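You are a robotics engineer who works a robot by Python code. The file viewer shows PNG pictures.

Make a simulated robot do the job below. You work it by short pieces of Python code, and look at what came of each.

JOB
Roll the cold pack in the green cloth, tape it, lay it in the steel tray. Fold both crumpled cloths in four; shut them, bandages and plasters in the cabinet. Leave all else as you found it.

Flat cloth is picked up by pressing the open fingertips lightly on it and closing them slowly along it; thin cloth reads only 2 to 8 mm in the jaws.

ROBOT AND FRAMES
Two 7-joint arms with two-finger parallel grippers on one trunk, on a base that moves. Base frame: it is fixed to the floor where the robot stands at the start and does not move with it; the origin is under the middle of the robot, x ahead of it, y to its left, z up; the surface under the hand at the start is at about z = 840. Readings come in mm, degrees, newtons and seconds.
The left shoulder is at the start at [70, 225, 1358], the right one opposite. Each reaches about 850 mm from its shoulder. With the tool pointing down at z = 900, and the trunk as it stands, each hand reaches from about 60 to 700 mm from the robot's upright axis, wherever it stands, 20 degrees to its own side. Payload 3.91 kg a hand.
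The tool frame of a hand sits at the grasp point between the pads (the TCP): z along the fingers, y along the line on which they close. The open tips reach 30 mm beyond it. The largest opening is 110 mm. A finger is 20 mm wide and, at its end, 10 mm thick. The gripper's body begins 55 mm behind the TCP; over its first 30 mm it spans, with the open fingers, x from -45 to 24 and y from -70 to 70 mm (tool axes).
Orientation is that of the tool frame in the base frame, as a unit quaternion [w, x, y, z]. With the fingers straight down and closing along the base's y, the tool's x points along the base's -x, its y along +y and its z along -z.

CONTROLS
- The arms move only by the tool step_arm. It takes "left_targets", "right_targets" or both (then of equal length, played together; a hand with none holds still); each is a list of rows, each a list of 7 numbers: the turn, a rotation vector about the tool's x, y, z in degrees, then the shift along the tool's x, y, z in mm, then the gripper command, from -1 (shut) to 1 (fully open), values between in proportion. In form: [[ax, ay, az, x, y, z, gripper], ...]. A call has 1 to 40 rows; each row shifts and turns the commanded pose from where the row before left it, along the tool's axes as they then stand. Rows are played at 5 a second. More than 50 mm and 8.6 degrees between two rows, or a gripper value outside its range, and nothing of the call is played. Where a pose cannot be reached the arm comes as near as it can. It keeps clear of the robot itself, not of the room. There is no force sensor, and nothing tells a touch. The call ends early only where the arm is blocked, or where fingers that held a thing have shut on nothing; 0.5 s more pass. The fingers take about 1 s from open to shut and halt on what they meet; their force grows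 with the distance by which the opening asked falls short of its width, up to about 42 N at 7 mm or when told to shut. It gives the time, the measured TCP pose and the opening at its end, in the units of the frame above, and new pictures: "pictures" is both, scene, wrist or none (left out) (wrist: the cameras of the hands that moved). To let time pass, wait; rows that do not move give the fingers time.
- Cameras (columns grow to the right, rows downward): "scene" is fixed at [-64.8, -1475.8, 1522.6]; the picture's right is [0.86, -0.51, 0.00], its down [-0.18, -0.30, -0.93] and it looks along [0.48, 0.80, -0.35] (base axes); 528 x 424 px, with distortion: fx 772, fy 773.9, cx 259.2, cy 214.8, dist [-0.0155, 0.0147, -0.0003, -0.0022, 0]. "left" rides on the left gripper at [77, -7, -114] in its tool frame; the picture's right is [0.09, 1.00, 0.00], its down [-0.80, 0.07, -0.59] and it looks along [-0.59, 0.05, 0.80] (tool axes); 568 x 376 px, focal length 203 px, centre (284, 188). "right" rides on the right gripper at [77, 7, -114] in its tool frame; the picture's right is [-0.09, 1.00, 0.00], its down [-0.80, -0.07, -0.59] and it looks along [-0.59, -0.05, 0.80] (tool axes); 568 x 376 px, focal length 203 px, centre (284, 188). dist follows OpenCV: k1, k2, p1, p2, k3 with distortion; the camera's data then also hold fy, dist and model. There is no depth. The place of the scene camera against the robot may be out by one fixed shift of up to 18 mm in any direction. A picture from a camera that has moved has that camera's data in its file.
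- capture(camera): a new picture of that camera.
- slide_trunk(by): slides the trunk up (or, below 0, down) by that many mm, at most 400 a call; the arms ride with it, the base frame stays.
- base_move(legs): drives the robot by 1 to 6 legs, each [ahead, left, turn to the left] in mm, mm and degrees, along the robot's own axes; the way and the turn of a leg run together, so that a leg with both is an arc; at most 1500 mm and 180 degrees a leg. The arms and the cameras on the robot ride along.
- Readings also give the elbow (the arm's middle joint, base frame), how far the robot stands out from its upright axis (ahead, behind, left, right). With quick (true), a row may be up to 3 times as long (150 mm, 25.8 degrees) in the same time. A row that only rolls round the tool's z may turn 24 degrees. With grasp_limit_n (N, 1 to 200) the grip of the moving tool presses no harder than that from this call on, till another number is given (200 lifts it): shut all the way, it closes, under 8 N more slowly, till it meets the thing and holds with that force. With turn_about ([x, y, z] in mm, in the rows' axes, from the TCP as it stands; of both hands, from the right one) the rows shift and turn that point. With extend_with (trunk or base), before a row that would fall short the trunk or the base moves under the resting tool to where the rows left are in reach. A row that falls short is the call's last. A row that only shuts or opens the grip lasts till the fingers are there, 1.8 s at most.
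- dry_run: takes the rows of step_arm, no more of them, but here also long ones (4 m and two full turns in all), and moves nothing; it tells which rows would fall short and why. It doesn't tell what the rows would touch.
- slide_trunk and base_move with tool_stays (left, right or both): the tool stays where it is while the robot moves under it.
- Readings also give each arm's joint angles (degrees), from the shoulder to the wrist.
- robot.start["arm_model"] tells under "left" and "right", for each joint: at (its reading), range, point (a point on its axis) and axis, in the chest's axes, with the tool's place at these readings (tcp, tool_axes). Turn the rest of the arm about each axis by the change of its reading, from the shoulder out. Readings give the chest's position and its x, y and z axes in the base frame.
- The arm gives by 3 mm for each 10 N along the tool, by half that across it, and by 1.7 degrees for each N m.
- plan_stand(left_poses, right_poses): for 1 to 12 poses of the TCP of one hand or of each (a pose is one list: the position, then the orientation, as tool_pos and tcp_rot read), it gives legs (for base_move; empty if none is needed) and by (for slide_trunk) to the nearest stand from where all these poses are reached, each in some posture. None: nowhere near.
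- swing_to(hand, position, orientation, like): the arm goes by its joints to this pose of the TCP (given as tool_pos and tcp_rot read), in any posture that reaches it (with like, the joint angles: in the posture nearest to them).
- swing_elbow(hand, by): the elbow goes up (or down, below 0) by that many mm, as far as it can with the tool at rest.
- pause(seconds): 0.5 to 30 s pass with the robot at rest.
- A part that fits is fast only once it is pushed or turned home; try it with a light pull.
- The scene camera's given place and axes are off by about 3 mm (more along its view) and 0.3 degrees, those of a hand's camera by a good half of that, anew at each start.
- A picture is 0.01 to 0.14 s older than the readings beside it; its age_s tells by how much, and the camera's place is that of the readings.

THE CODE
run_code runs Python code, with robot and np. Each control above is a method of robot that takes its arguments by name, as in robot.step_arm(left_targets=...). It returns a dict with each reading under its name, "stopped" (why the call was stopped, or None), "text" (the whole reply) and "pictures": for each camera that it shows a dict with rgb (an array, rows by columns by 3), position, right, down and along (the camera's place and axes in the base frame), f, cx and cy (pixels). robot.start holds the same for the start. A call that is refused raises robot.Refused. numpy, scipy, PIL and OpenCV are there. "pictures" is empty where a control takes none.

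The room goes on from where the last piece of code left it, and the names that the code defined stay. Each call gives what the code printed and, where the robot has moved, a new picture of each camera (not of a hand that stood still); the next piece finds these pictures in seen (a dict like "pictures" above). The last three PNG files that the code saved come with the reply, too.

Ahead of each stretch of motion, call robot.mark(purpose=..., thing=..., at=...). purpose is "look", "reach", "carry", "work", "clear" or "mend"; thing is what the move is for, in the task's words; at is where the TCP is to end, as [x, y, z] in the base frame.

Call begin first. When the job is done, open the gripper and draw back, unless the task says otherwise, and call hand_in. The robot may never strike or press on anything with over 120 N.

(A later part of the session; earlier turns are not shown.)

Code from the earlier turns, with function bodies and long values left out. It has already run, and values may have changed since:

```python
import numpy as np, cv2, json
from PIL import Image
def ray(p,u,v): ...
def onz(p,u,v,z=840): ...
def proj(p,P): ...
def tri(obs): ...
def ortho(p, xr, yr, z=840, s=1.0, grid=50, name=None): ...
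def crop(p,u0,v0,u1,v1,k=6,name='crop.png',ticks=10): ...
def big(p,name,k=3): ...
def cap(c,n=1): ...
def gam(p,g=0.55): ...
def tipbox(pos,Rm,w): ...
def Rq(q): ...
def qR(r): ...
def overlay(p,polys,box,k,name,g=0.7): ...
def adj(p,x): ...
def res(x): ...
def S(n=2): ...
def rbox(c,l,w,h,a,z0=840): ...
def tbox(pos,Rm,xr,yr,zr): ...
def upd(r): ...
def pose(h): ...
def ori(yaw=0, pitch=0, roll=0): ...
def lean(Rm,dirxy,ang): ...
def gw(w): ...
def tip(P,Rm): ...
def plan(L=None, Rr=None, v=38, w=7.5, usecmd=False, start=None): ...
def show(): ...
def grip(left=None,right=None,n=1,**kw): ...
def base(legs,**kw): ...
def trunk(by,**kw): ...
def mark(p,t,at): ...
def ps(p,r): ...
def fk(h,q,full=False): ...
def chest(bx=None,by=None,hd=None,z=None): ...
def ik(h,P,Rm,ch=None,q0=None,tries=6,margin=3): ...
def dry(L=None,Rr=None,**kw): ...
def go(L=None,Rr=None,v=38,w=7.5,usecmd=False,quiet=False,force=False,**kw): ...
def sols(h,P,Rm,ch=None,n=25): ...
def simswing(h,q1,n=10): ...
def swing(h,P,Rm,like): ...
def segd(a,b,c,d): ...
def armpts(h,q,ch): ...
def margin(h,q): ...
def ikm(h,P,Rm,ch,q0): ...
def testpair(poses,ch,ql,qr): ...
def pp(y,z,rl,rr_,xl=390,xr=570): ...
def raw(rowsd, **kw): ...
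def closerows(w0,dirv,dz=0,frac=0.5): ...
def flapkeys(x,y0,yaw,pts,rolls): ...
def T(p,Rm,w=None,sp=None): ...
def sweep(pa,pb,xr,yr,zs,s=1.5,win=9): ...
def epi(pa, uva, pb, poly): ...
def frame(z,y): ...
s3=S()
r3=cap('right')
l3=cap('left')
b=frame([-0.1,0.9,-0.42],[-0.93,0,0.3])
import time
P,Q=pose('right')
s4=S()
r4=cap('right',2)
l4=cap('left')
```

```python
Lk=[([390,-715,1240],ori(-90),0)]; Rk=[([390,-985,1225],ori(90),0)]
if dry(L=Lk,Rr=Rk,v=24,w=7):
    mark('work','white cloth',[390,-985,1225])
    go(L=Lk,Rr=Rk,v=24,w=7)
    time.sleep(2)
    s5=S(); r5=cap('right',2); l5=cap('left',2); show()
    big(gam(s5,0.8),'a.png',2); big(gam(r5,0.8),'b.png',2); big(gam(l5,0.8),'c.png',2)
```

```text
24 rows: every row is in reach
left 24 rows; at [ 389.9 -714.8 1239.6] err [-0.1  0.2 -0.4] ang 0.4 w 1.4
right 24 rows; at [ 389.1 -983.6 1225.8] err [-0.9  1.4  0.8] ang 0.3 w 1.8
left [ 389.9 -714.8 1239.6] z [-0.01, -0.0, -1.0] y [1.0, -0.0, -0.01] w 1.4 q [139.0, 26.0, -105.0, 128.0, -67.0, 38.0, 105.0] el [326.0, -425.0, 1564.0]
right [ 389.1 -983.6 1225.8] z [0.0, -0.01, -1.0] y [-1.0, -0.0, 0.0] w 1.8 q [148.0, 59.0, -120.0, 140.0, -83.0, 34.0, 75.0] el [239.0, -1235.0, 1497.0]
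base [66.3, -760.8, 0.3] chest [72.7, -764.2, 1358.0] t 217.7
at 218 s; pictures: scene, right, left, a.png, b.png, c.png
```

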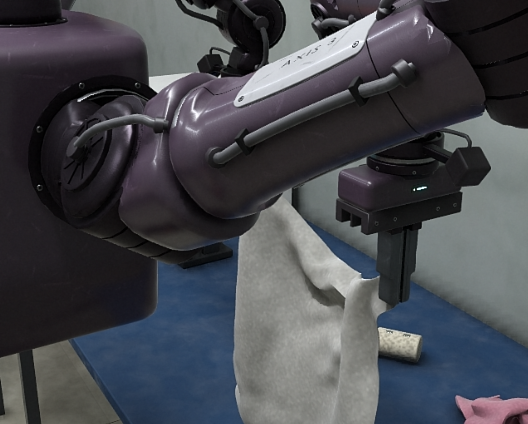

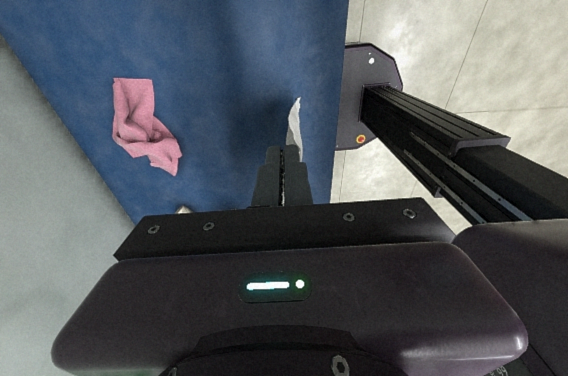

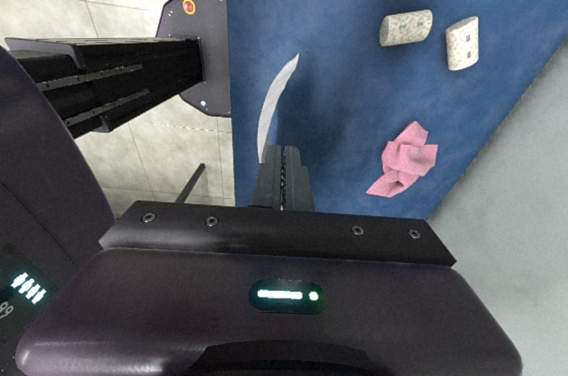

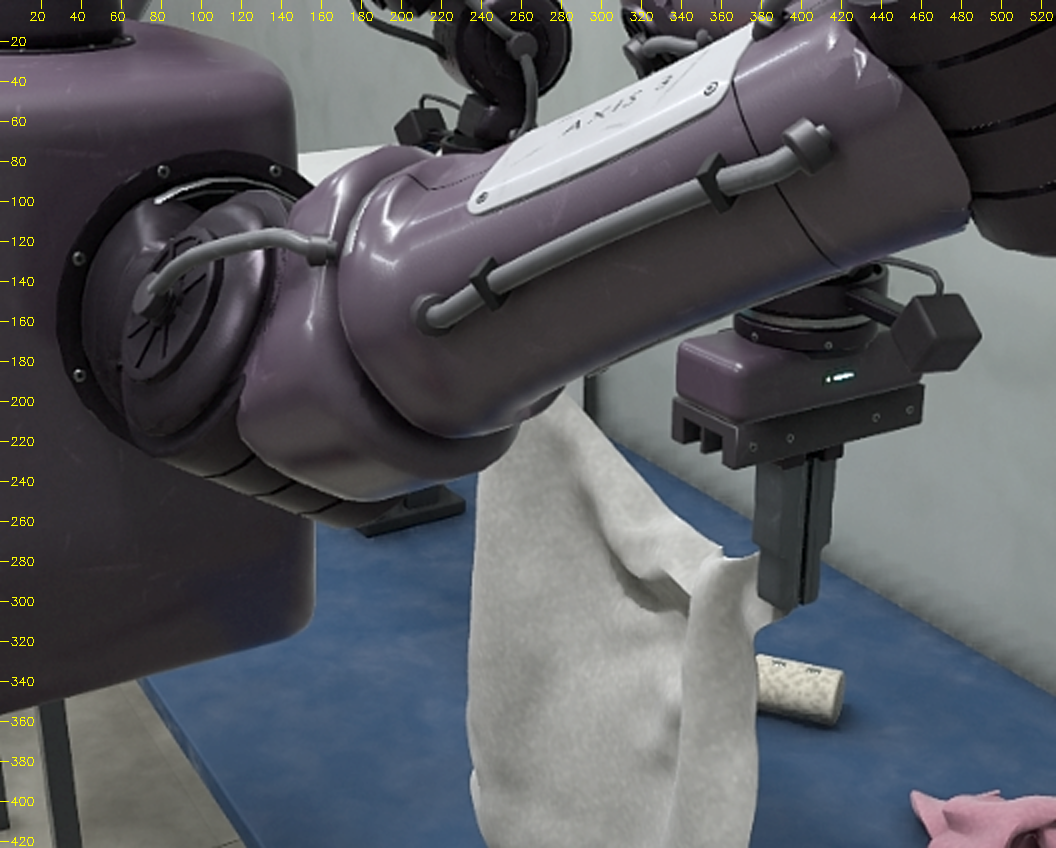

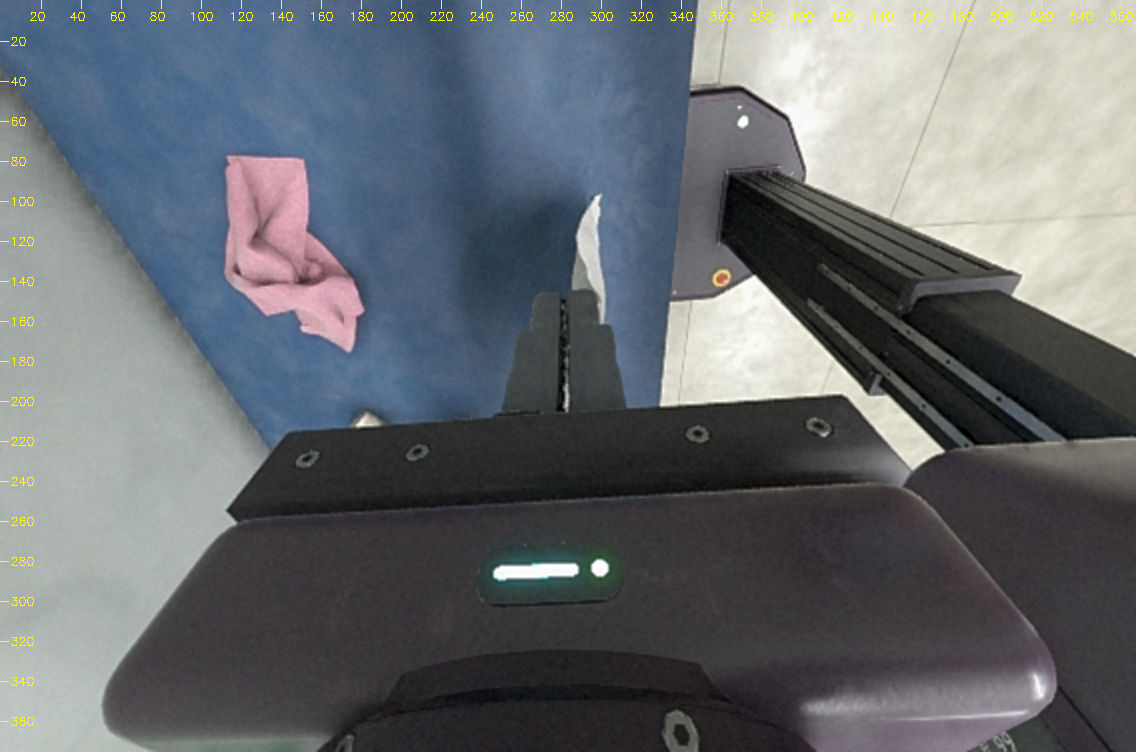

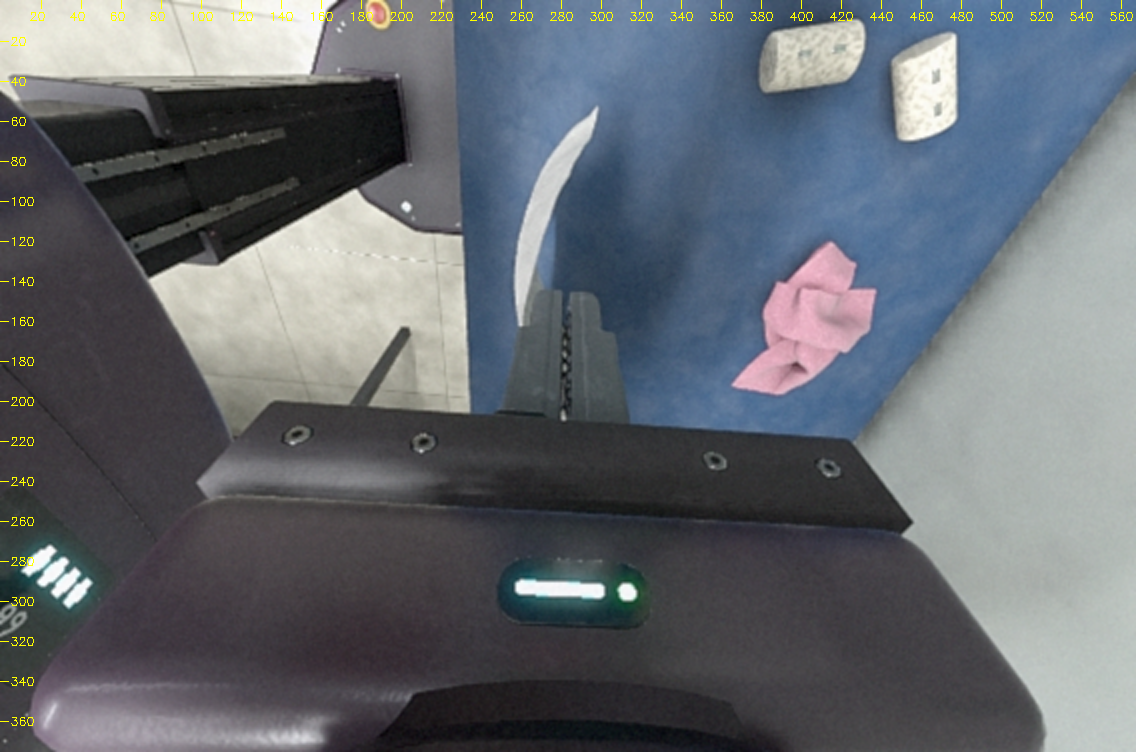

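```python
o,d=ray(s3,326,139)
# top exit point assumed next to the finger side
for t in [800,830,850,870]:
    print(t,o+d*t)
A=np.array([443.5,-801.5]); t=((A-o[:2])@d[:2])/(d[:2]@d[:2]); top=o+d*t; print('top',top, np.linalg.norm(top-[371,-830,978]))
crop(gam(s5,0.8),220,180,440,424,4,'a.png')
def onx(p,u,v,x):
    o,d=ray(p,u,v); return o+d*(x-o[0])/d[0]
for uv in [(282,197),(320,245),(360,273),(378,278),(378,315),(386,308)]: print(uv,onx(s5,*uv,390))
```

```text
800 [ 396.5 -857.8 1319.7]
830 [ 413.6 -834.5 1311.9]
850 [ 425.  -818.9 1306.6]
870 [ 436.4 -803.3 1301.4]
top [ 439.7 -798.7 1299.8] 330.5571142859212
(282, 197) [ 390.  -785.1 1236. ]
(320, 245) [ 390.  -860.9 1204.2]
(360, 273) [ 390.  -930.4 1198.9]
(378, 278) [ 390.  -958.3 1204.6]
(378, 315) [ 390.  -961.4 1165.6]
(386, 308) [ 390.  -972.5 1178.3]
at 218 s; pictures: a.png
```

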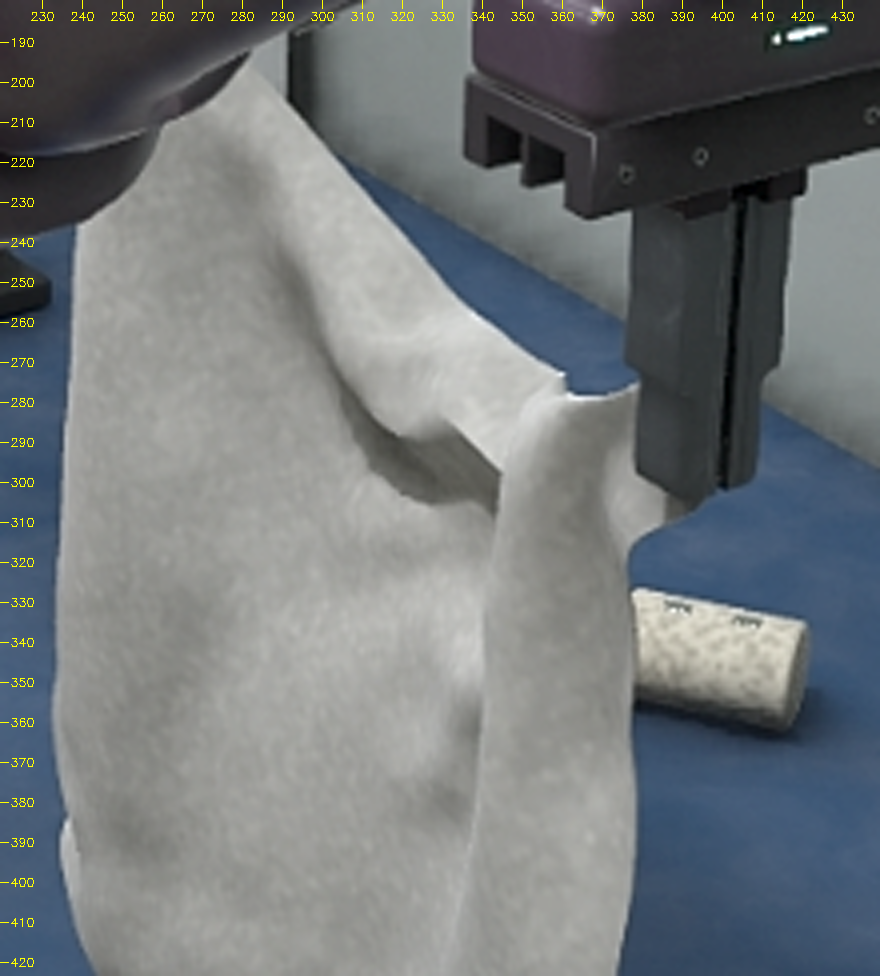

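```python
Lk=[([370,-700,1220],ori(-90),0)]; Rk=[([370,-1025,1240],ori(90),0)]
mark('work','white cloth',[370,-1025,1240])
go(L=Lk,Rr=Rk,v=12,w=7)
time.sleep(2)
s5=S(); r5=cap('right',2); l5=cap('left',2); show()
big(gam(s5,0.8),'a.png',2); crop(gam(r5,0.8),200,40,380,220,5,'b.png'); crop(gam(l5,0.8),200,40,380,220,5,'c.png')
```

```text
left 6 rows; at [ 370.2 -700.4 1219.9] err [ 0.2 -0.4 -0.1] ang 0.3 w 1.4
right 6 rows; at [  371.8 -1022.8  1238.7] err [ 1.8  2.2 -1.3] ang 0.1 w 1.8
left [ 370.2 -700.4 1219.9] z [-0.0, 0.0, -1.0] y [1.0, 0.0, -0.0] w 1.4 q [138.0, 28.0, -105.0, 134.0, -66.0, 36.0, 108.0] el [326.0, -413.0, 1557.0]
right [  371.8 -1022.8  1238.7] z [-0.0, -0.0, -1.0] y [-1.0, 0.0, 0.0] w 1.8 q [170.0, 63.0, -140.0, 142.0, -84.0, 38.0, 67.0] el [181.0, -1249.0, 1502.0]
base [66.3, -760.8, 0.3] chest [72.7, -764.3, 1357.7] t 220.0
at 221 s; pictures: scene, right, left, a.png, b.png, c.png
```

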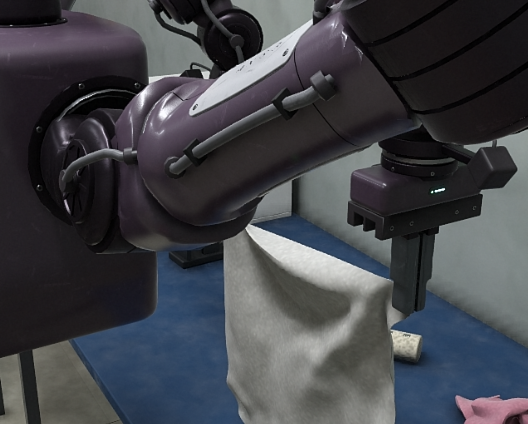

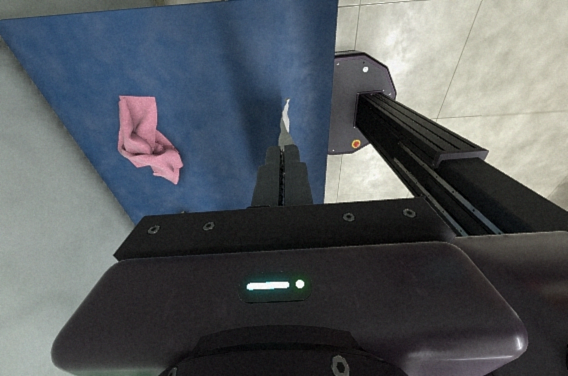

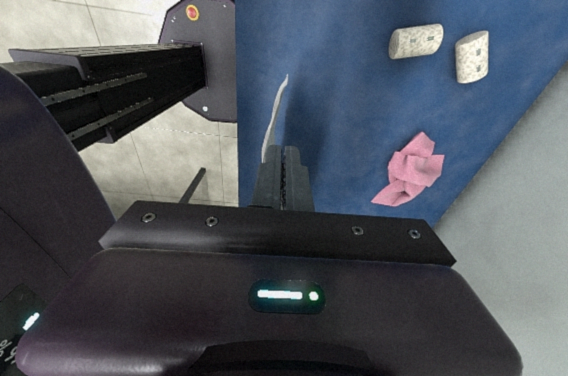

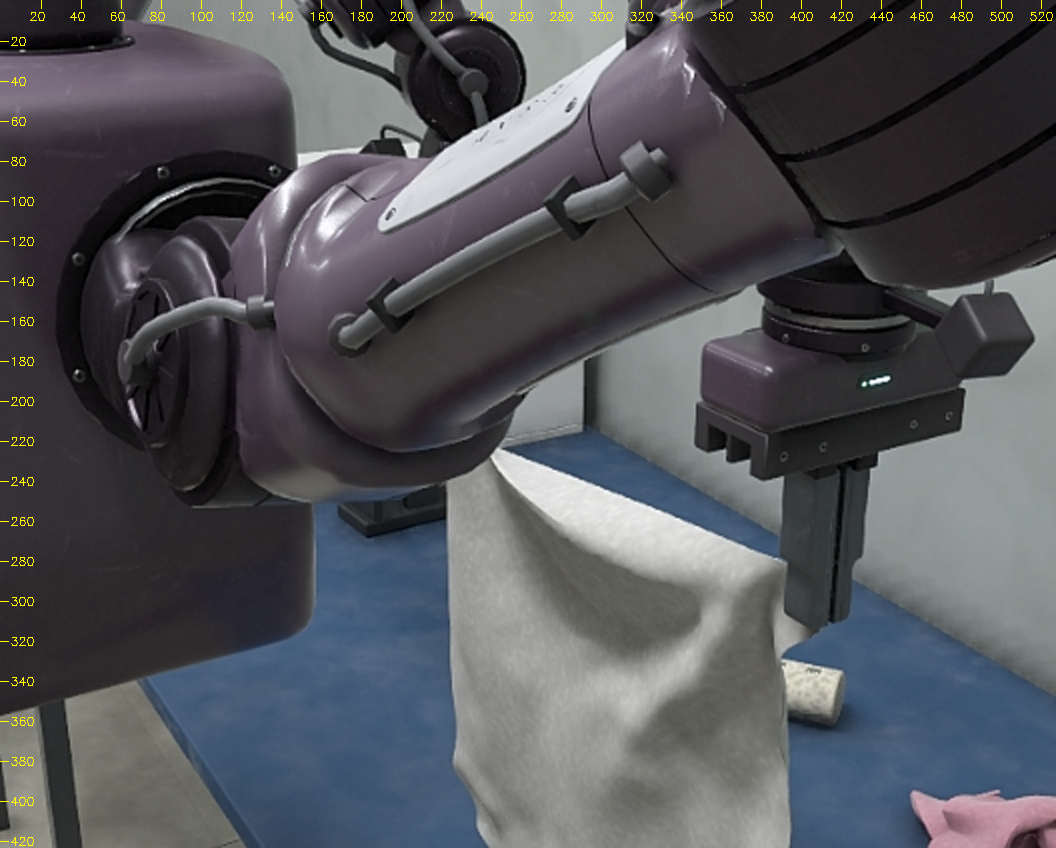

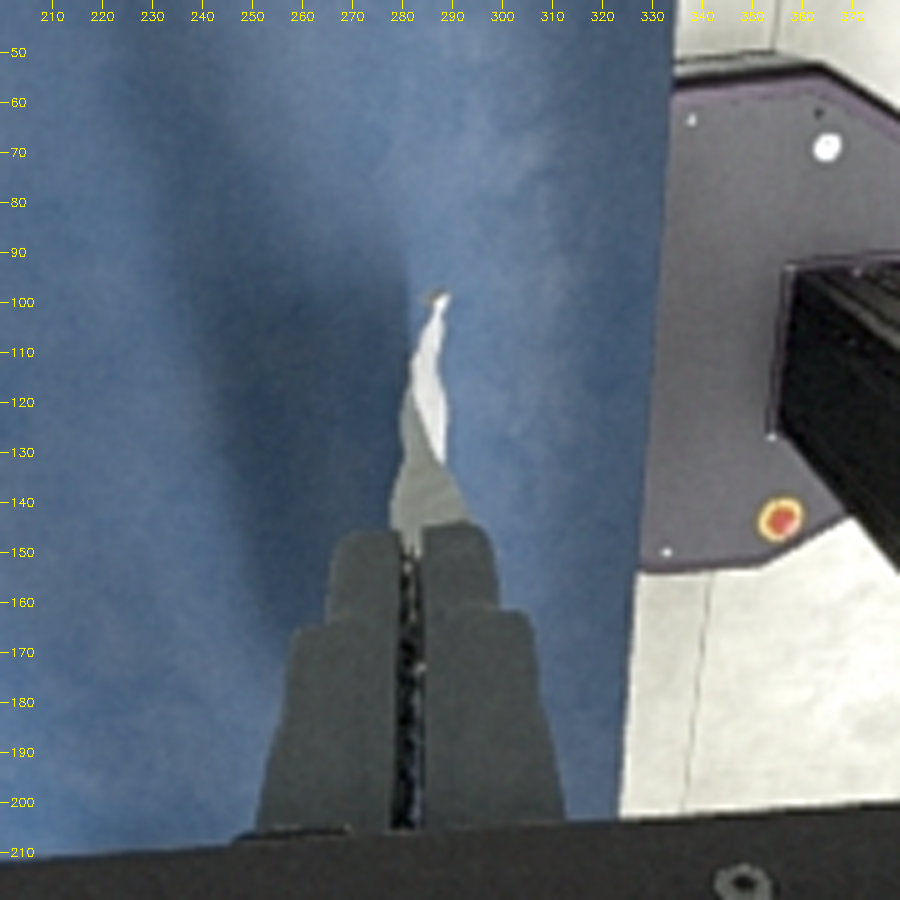

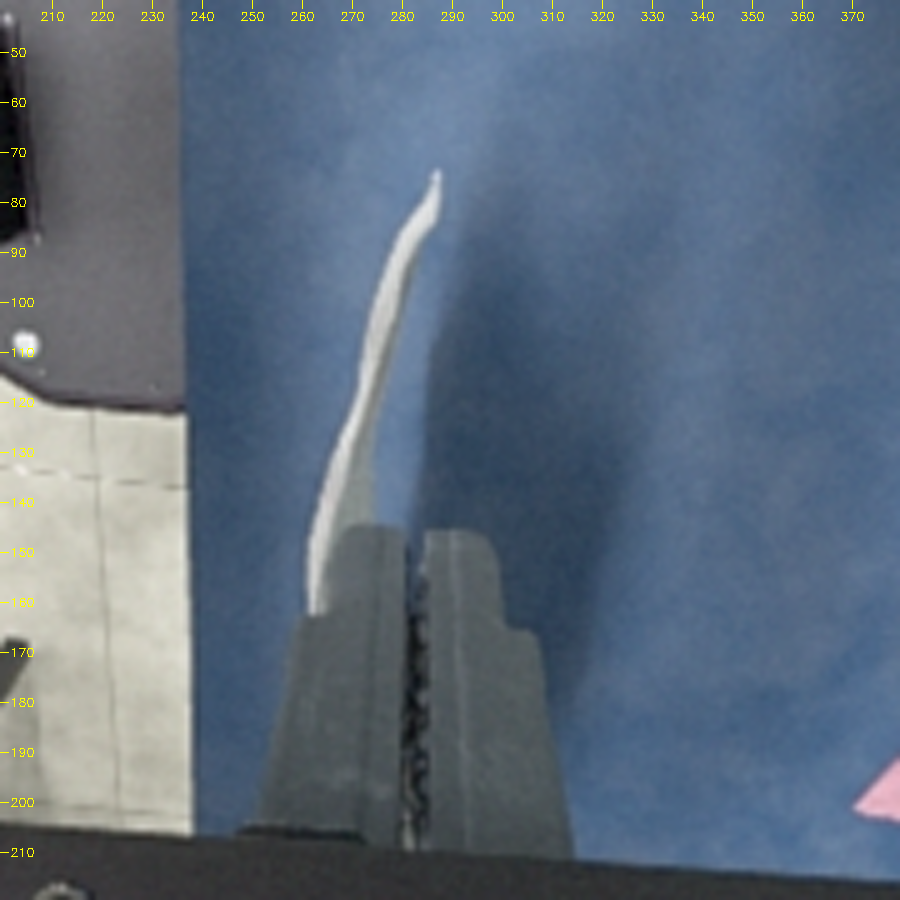

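```python
X,e=tri([(r3,143,120),(l3,274,70)]); print(X,e,np.linalg.norm(X-top))
for z in (860,880,900): print(z,onz(l5,287,74,z),onz(r5,287,98,z))
print(proj(s5,[[370,-700,885],[370,-700,950],[370,-700,1000]]))
```

```text
[ 496.3 -815.6  923.9] [array([16.8, -2. ]), array([-0.9, -9. ])] 380.5234996058651
860 [ 373.7 -680.9  860. ] [ 366.6 -988.8  860. ]
880 [ 373.2 -678.5  880. ] [ 366.5 -993.2  880. ]
900 [ 372.8 -676.1  900. ] [ 366.4 -997.7  900. ]
[[234.7 422.9]
 [234.  382.4]
 [233.4 350. ]]
at 221 s; pictures: none, as the robot has not moved
```

```python
path=[(410,1165),(520,1075),(630,968)]
Lk=[([x,-702,z],ori(-90),0) for x,z in path]; Rk=[([x,-1023,z+18],ori(90),0) for x,z in path]
if dry(L=Lk,Rr=Rk,v=24):
    mark('work','white cloth',[630,-1023,986])
    go(L=Lk,Rr=Rk,v=24)
    time.sleep(1)
    s6=S(); r6=cap('right',2); l6=cap('left',2); show()
    big(gam(s6,0.8),'a.png',2); big(gam(r6,0.8),'b.png',2); big(gam(l6,0.8),'c.png',2)
```

```text
17 rows: every row is in reach
left 17 rows; at [ 630.9 -704.1  968.5] err [ 0.9 -2.1  0.5] ang 0.4 w 1.4
right 17 rows; at [  629.2 -1024.9   987. ] err [-0.8 -1.9  1. ] ang 0.3 w 1.8
left [ 630.9 -704.1  968.5] z [0.01, 0.0, -1.0] y [1.0, 0.0, 0.01] w 1.4 q [95.0, 5.0, -127.0, 66.0, -57.0, 18.0, 65.0] el [438.0, -525.0, 1372.0]
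right [  629.2 -1024.9   987. ] z [0.0, 0.0, -1.0] y [-1.0, 0.0, -0.0] w 1.8 q [98.0, 35.0, -126.0, 77.0, -60.0, 13.0, 44.0] el [394.0, -1146.0, 1384.0]
base [66.3, -760.8, 0.3] chest [75.9, -764.5, 1358.3] t 224.7
at 225 s; pictures: scene, right, left, a.png, b.png, c.png
```

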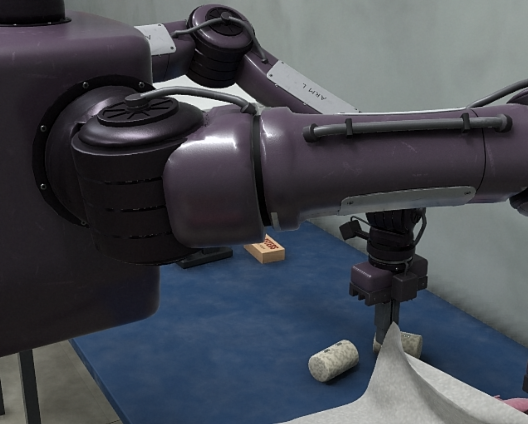

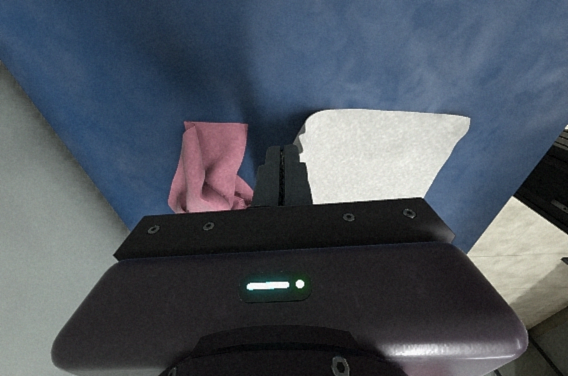

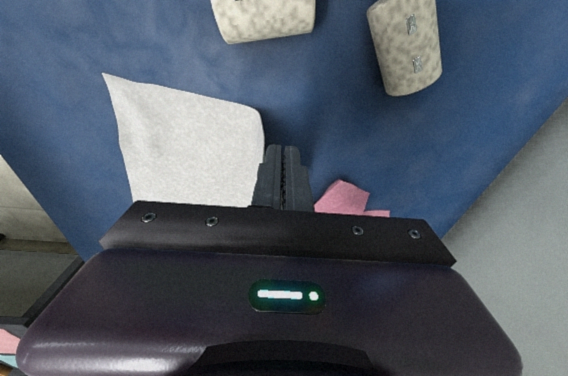

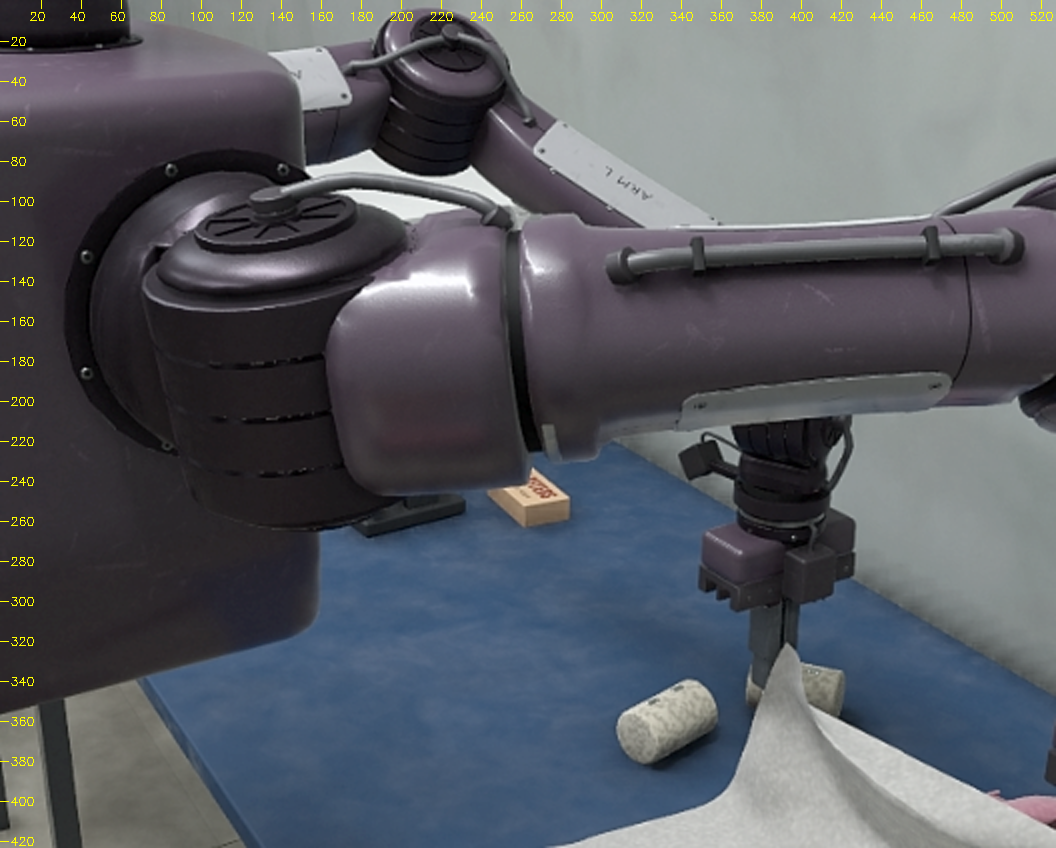

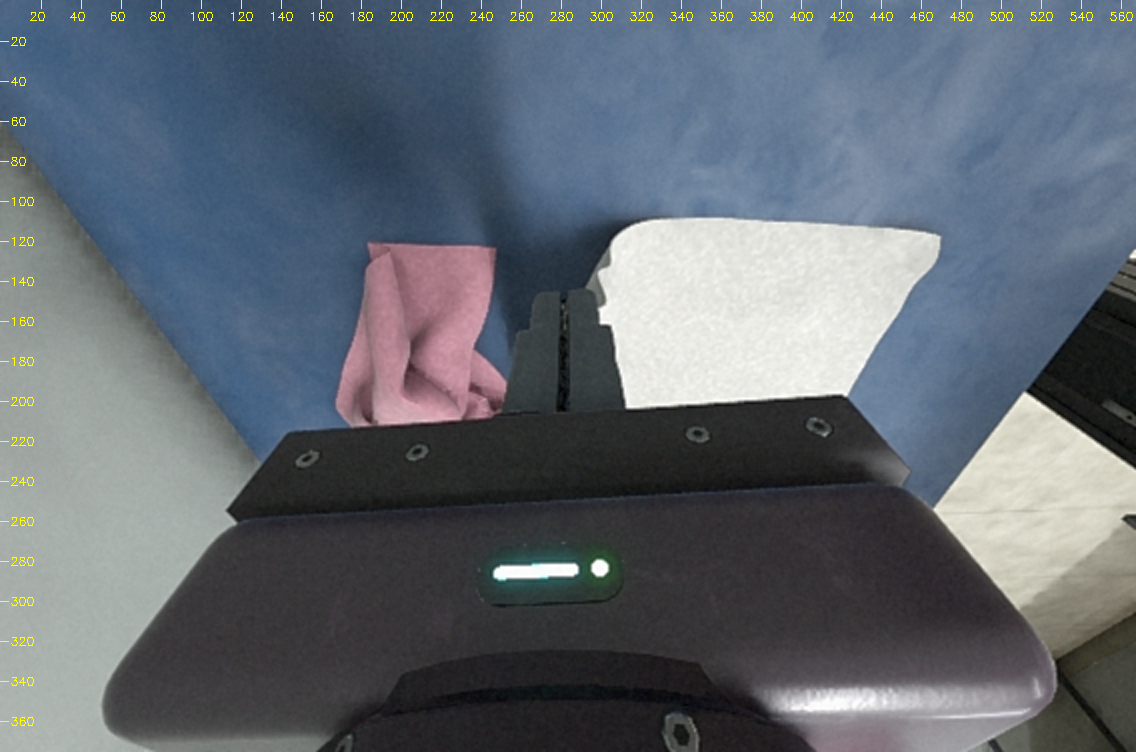

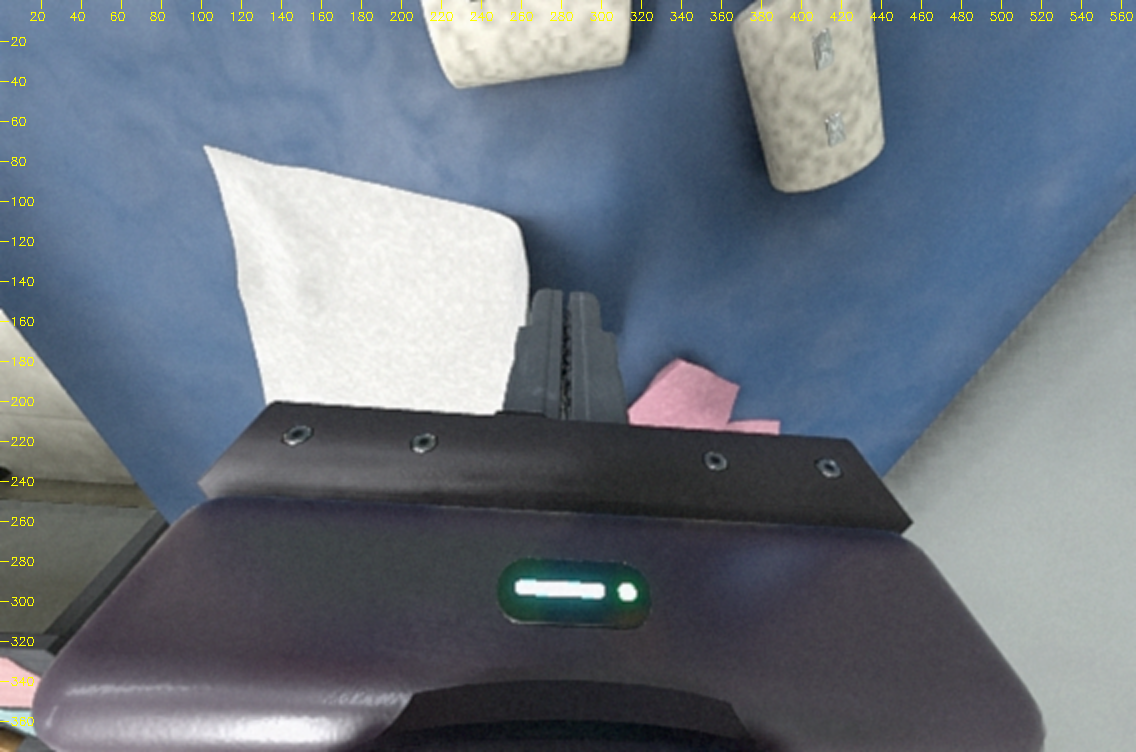

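```python
def both(pl,pr,xr,yr,z=841,s=1.5,name='a.png',ysplit=None):
    a=ortho(pl,xr,yr,z,s,50); b_=ortho(pr,xr,yr,z,s,50)
    c=int((yr[1]-(ysplit if ysplit is not None else (yr[0]+yr[1])/2))*s)
    Image.fromarray(np.concatenate([a[:,:c],b_[:,c:]],1)).save(name)
both(l6,r6,(330,750),(-1100,-600),s=2)
for uv in [(101,72),(135,81),(200,95),(245,104),(119,140),(132,200)]: print('L',uv,onz(l6,*uv,841))
for uv in [(470,117),(468,130),(400,110),(345,108),(447,157),(424,196)]: print('R',uv,onz(r6,*uv,841))
crop(gam(s6,0.8),330,280,470,424,6,'b.png')
```

```text
L (101, 72) [ 437.5 -672.6  841. ]
L (135, 81) [ 469.7 -678.1  841. ]
L (200, 95) [ 536.3 -686.   841. ]
L (245, 104) [ 585.6 -691.1  841. ]
L (119, 140) [ 427.1 -748.5  841. ]
L (132, 200) [ 409.  -848.4  841. ]
R (470, 117) [ 393.9 -999.1  841. ]
R (468, 130) [ 388.8 -981.6  841. ]
R (400, 110) [  484.6 -1015.7   841. ]
R (345, 108) [  553.2 -1024.1   841. ]
R (447, 157) [ 400.9 -942.5  841. ]
R (424, 196) [ 410.7 -870.9  841. ]
at 225 s; pictures: a.png, b.png
```

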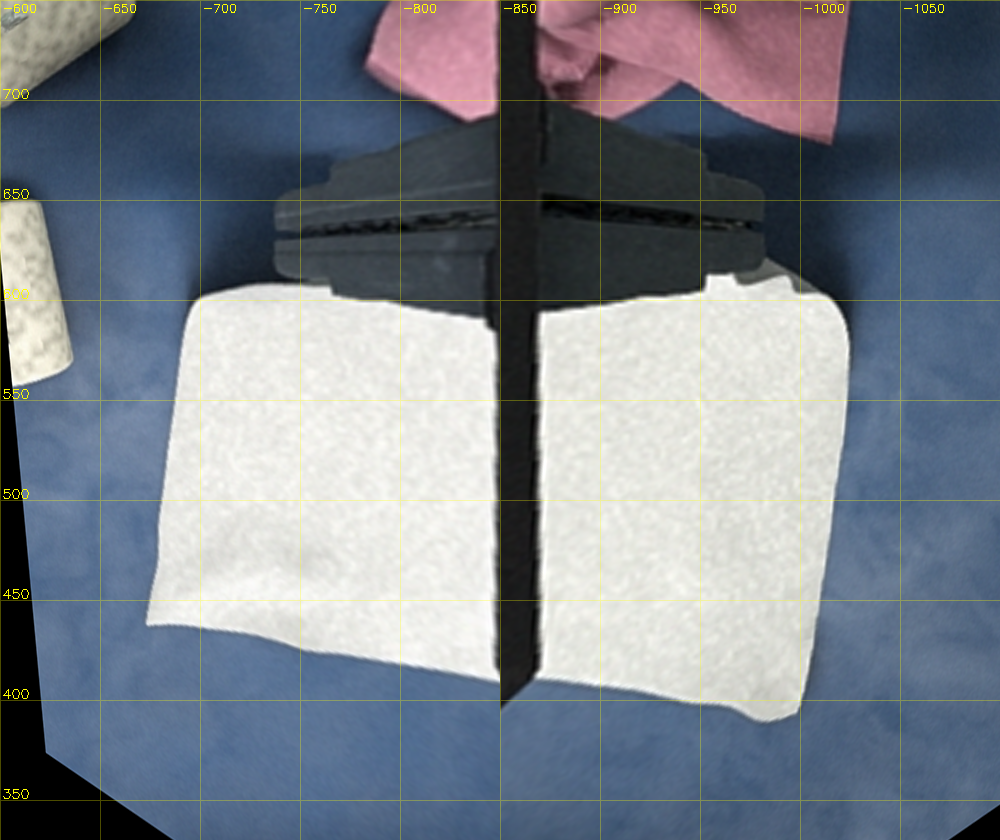

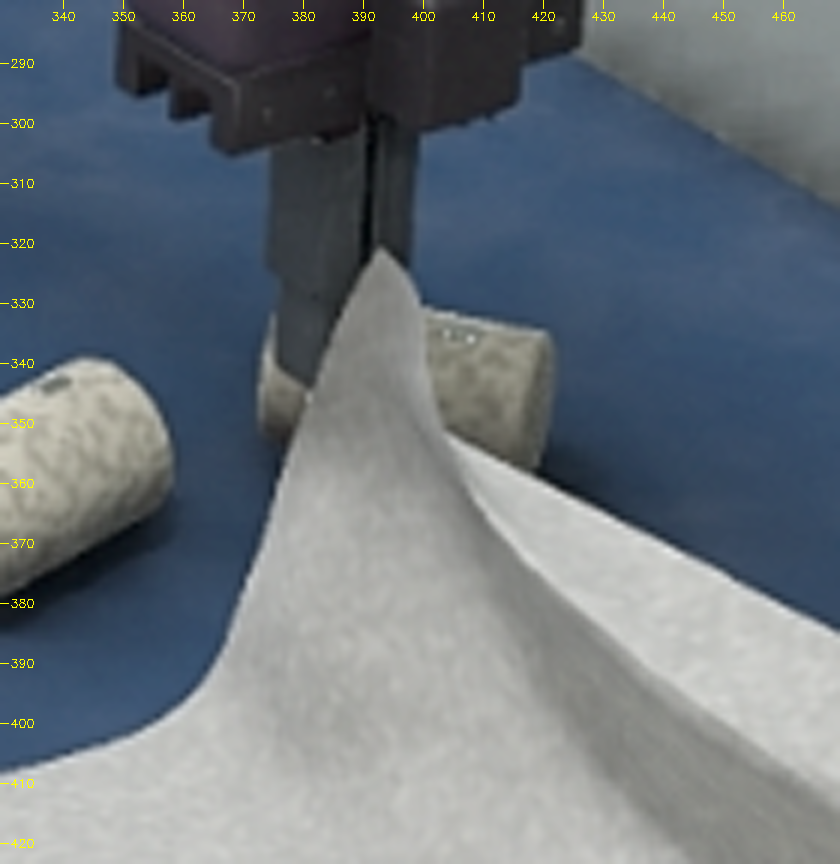

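```python
Lk=[T([560,-694,945],ori(-94,14),0),T([508,-686,905],ori(-97,31),0),T([474,-681,866],ori(-98,45),0,14)]
Rk=[T([525,-1011,965],ori(86,14),0),T([452,-1001,915],ori(83,31),0),T([408,-995,866],ori(82,45),0,14)]
if dry(L=Lk,Rr=Rk,v=24):
    mark('work','white cloth',Rk[-1][0])
    go(L=Lk,Rr=Rk,v=24)
    time.sleep(0.5)
    s7=S(); r7=cap('right',2); l7=cap('left',2); show()
    big(gam(r7,0.9),'b.png',2); big(gam(l7,0.9),'c.png',2); both(l7,r7,(330,750),(-1100,-600),s=2)
```

```text
16 rows: every row is in reach
left 16 rows; at [ 452.2 -679.9  888.3] err [-0.6  1.1  1.1] ang 0.5 w 1.4
right 16 rows; at [ 386.1 -994.8  888.1] err [-0.7  0.2  0.9] ang 0.4 w 1.8
left [ 452.2 -679.9  888.3] z [0.7, -0.01, -0.71] y [0.7, -0.14, 0.7] w 1.4 q [78.0, 14.0, -138.0, 110.0, -42.0, -72.0, 80.0] el [423.0, -477.0, 1283.0]
right [ 386.1 -994.8  888.1] z [0.7, -0.0, -0.71] y [-0.7, 0.14, -0.7] w 1.8 q [41.0, 62.0, -127.0, 120.0, 60.0, -47.0, -23.0] el [231.0, -1246.0, 1234.0]
base [66.3, -760.8, 0.3] chest [72.5, -764.5, 1357.7] t 228.4
at 228 s; pictures: scene, right, left, b.png, c.png, a.png
```

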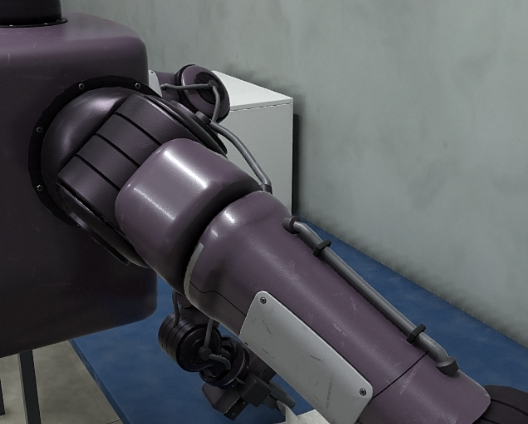

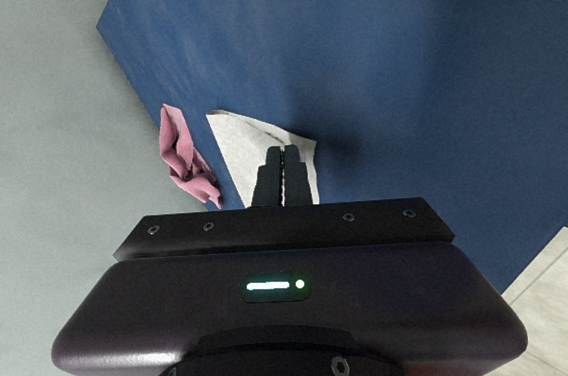

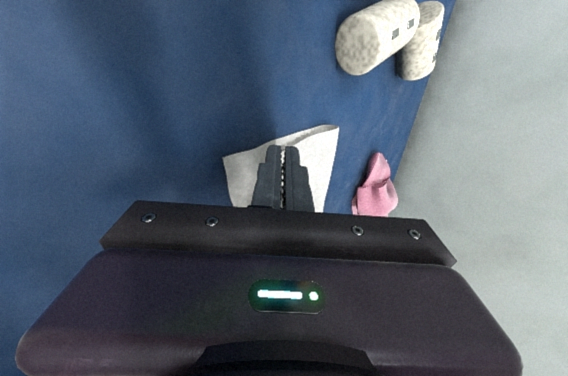

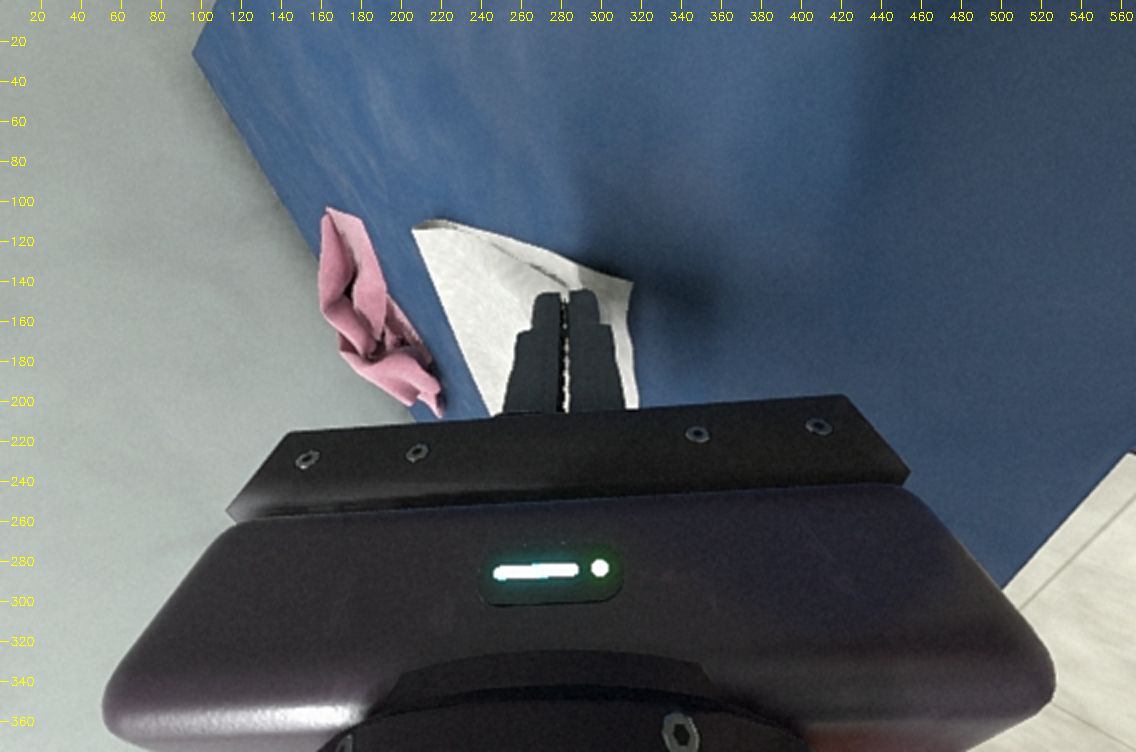

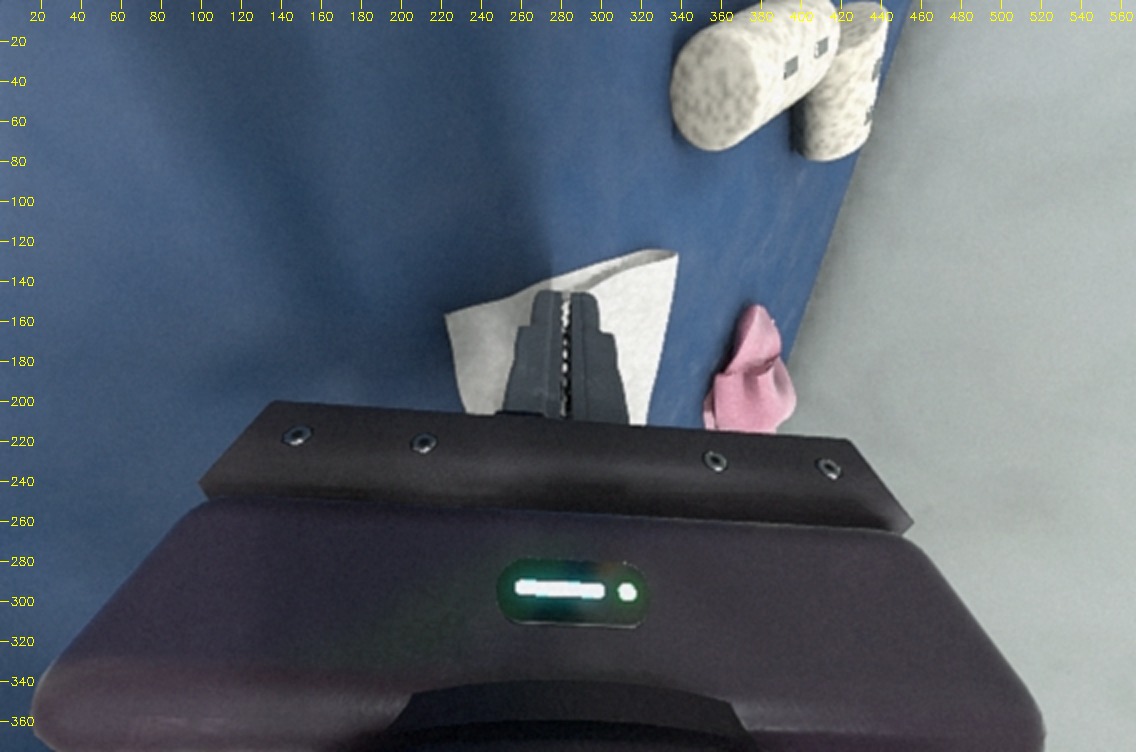

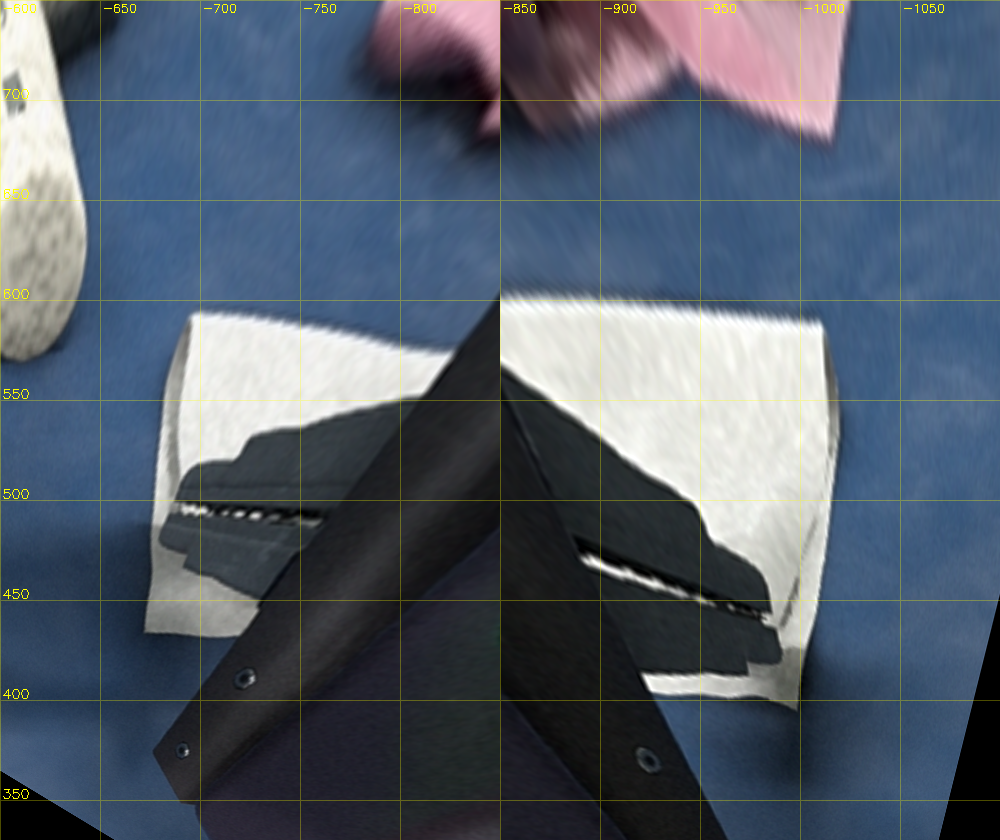

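```python
def onplane(p,u,v,P0,n):
    o,d=ray(p,u,v); n=np.array(n,float); return o+d*((np.array(P0)-o)@n)/(d@n)
crop(gam(l7,1.2),210,110,350,220,7,'a.png'); crop(gam(r7,1.2),195,95,335,205,7,'b.png')
cl=onz(l7,222,157,841); cr=onz(r7,316,141,841); print(cl,cr)
nv=[0.131,0.991,0]
for uv in [(338,127),(325,124),(300,133),(310,136),(290,144)]: print('L',uv,onplane(l7,*uv,cl,nv))
for uv in [(205,114),(220,109),(260,120),(240,118),(265,131),(283,141)]: print('R',uv,onplane(r7,*uv,cr,nv))
crop(gam(s7,0.8),200,340,340,424,7,'c.png')
```

```text
[ 434.2 -671.9  841. ] [ 395.1 -998.1  841. ]
L (338, 127) [ 582.5 -691.6  846.6]
L (325, 124) [ 581.1 -691.4  828.9]
L (300, 133) [ 527.6 -684.3  835.5]
L (310, 136) [ 528.  -684.4  848.5]
L (290, 144) [ 494.9 -680.   852.6]
R (205, 114) [  551.5 -1018.7   855.7]
R (220, 109) [  546.6 -1018.1   836.7]
R (260, 120) [  471.4 -1008.2   835.1]
R (240, 118) [  497.2 -1011.6   842.1]
R (265, 131) [  447.6 -1005.    849.8]
R (283, 141) [  419.2 -1001.3   854.8]
at 228 s; pictures: a.png, b.png, c.png
```

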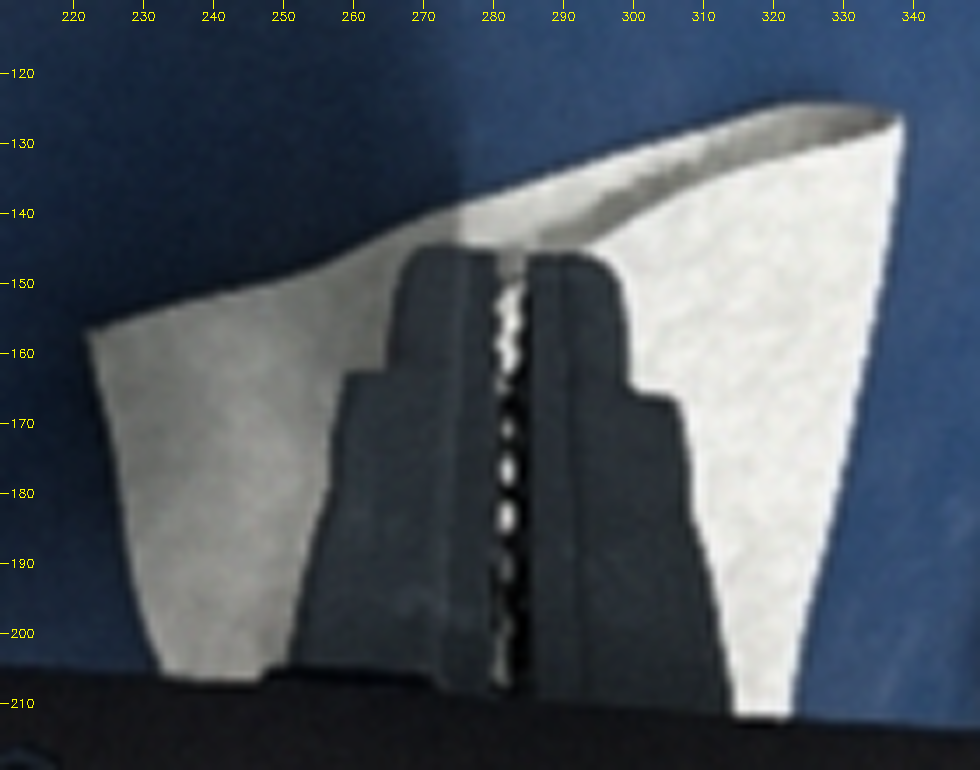

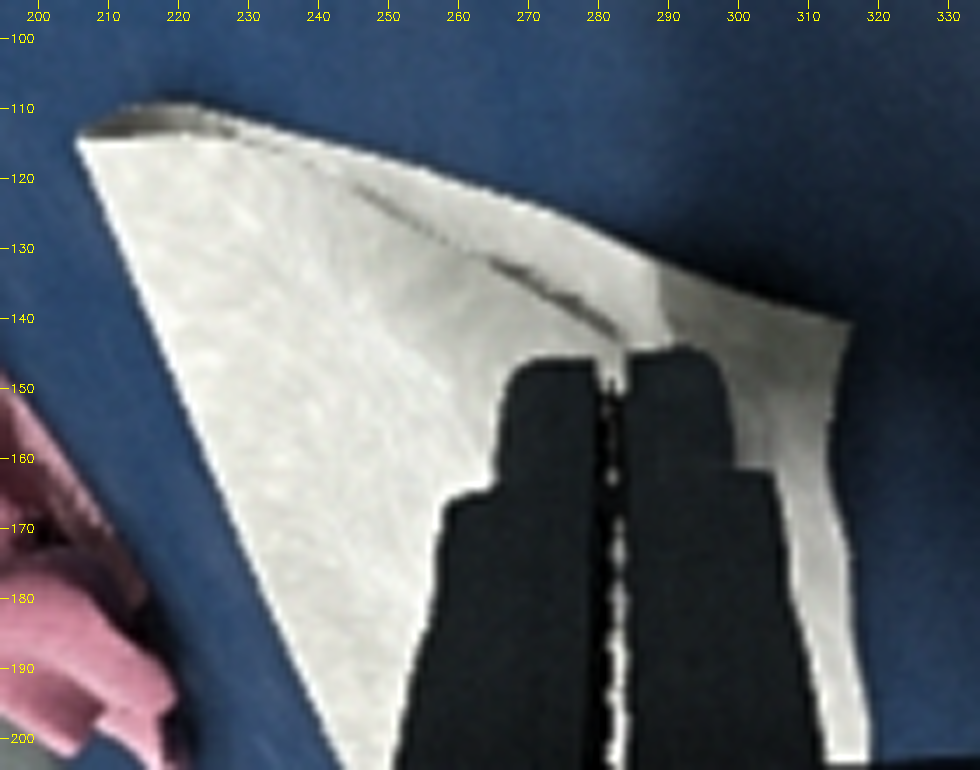

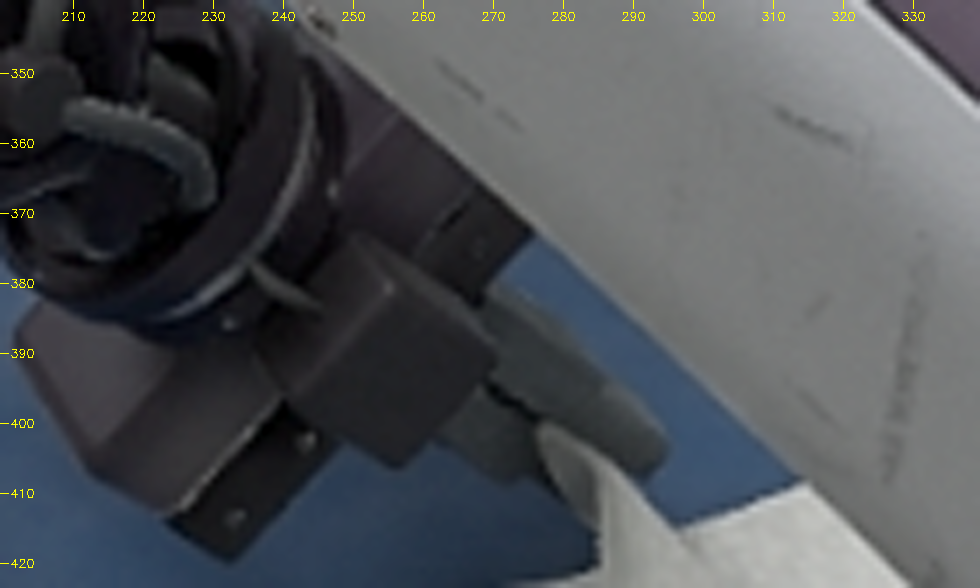

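```python
s7=S(4)
crop(gam(s3,0.9),300,120,370,200,11,'a.png'); crop(gam(s6,0.9),360,305,430,385,11,'b.png'); crop(gam(s7,0.7),255,375,325,424,13,'c.png')
```

```text
at 228 s; pictures: a.png, b.png, c.png
```

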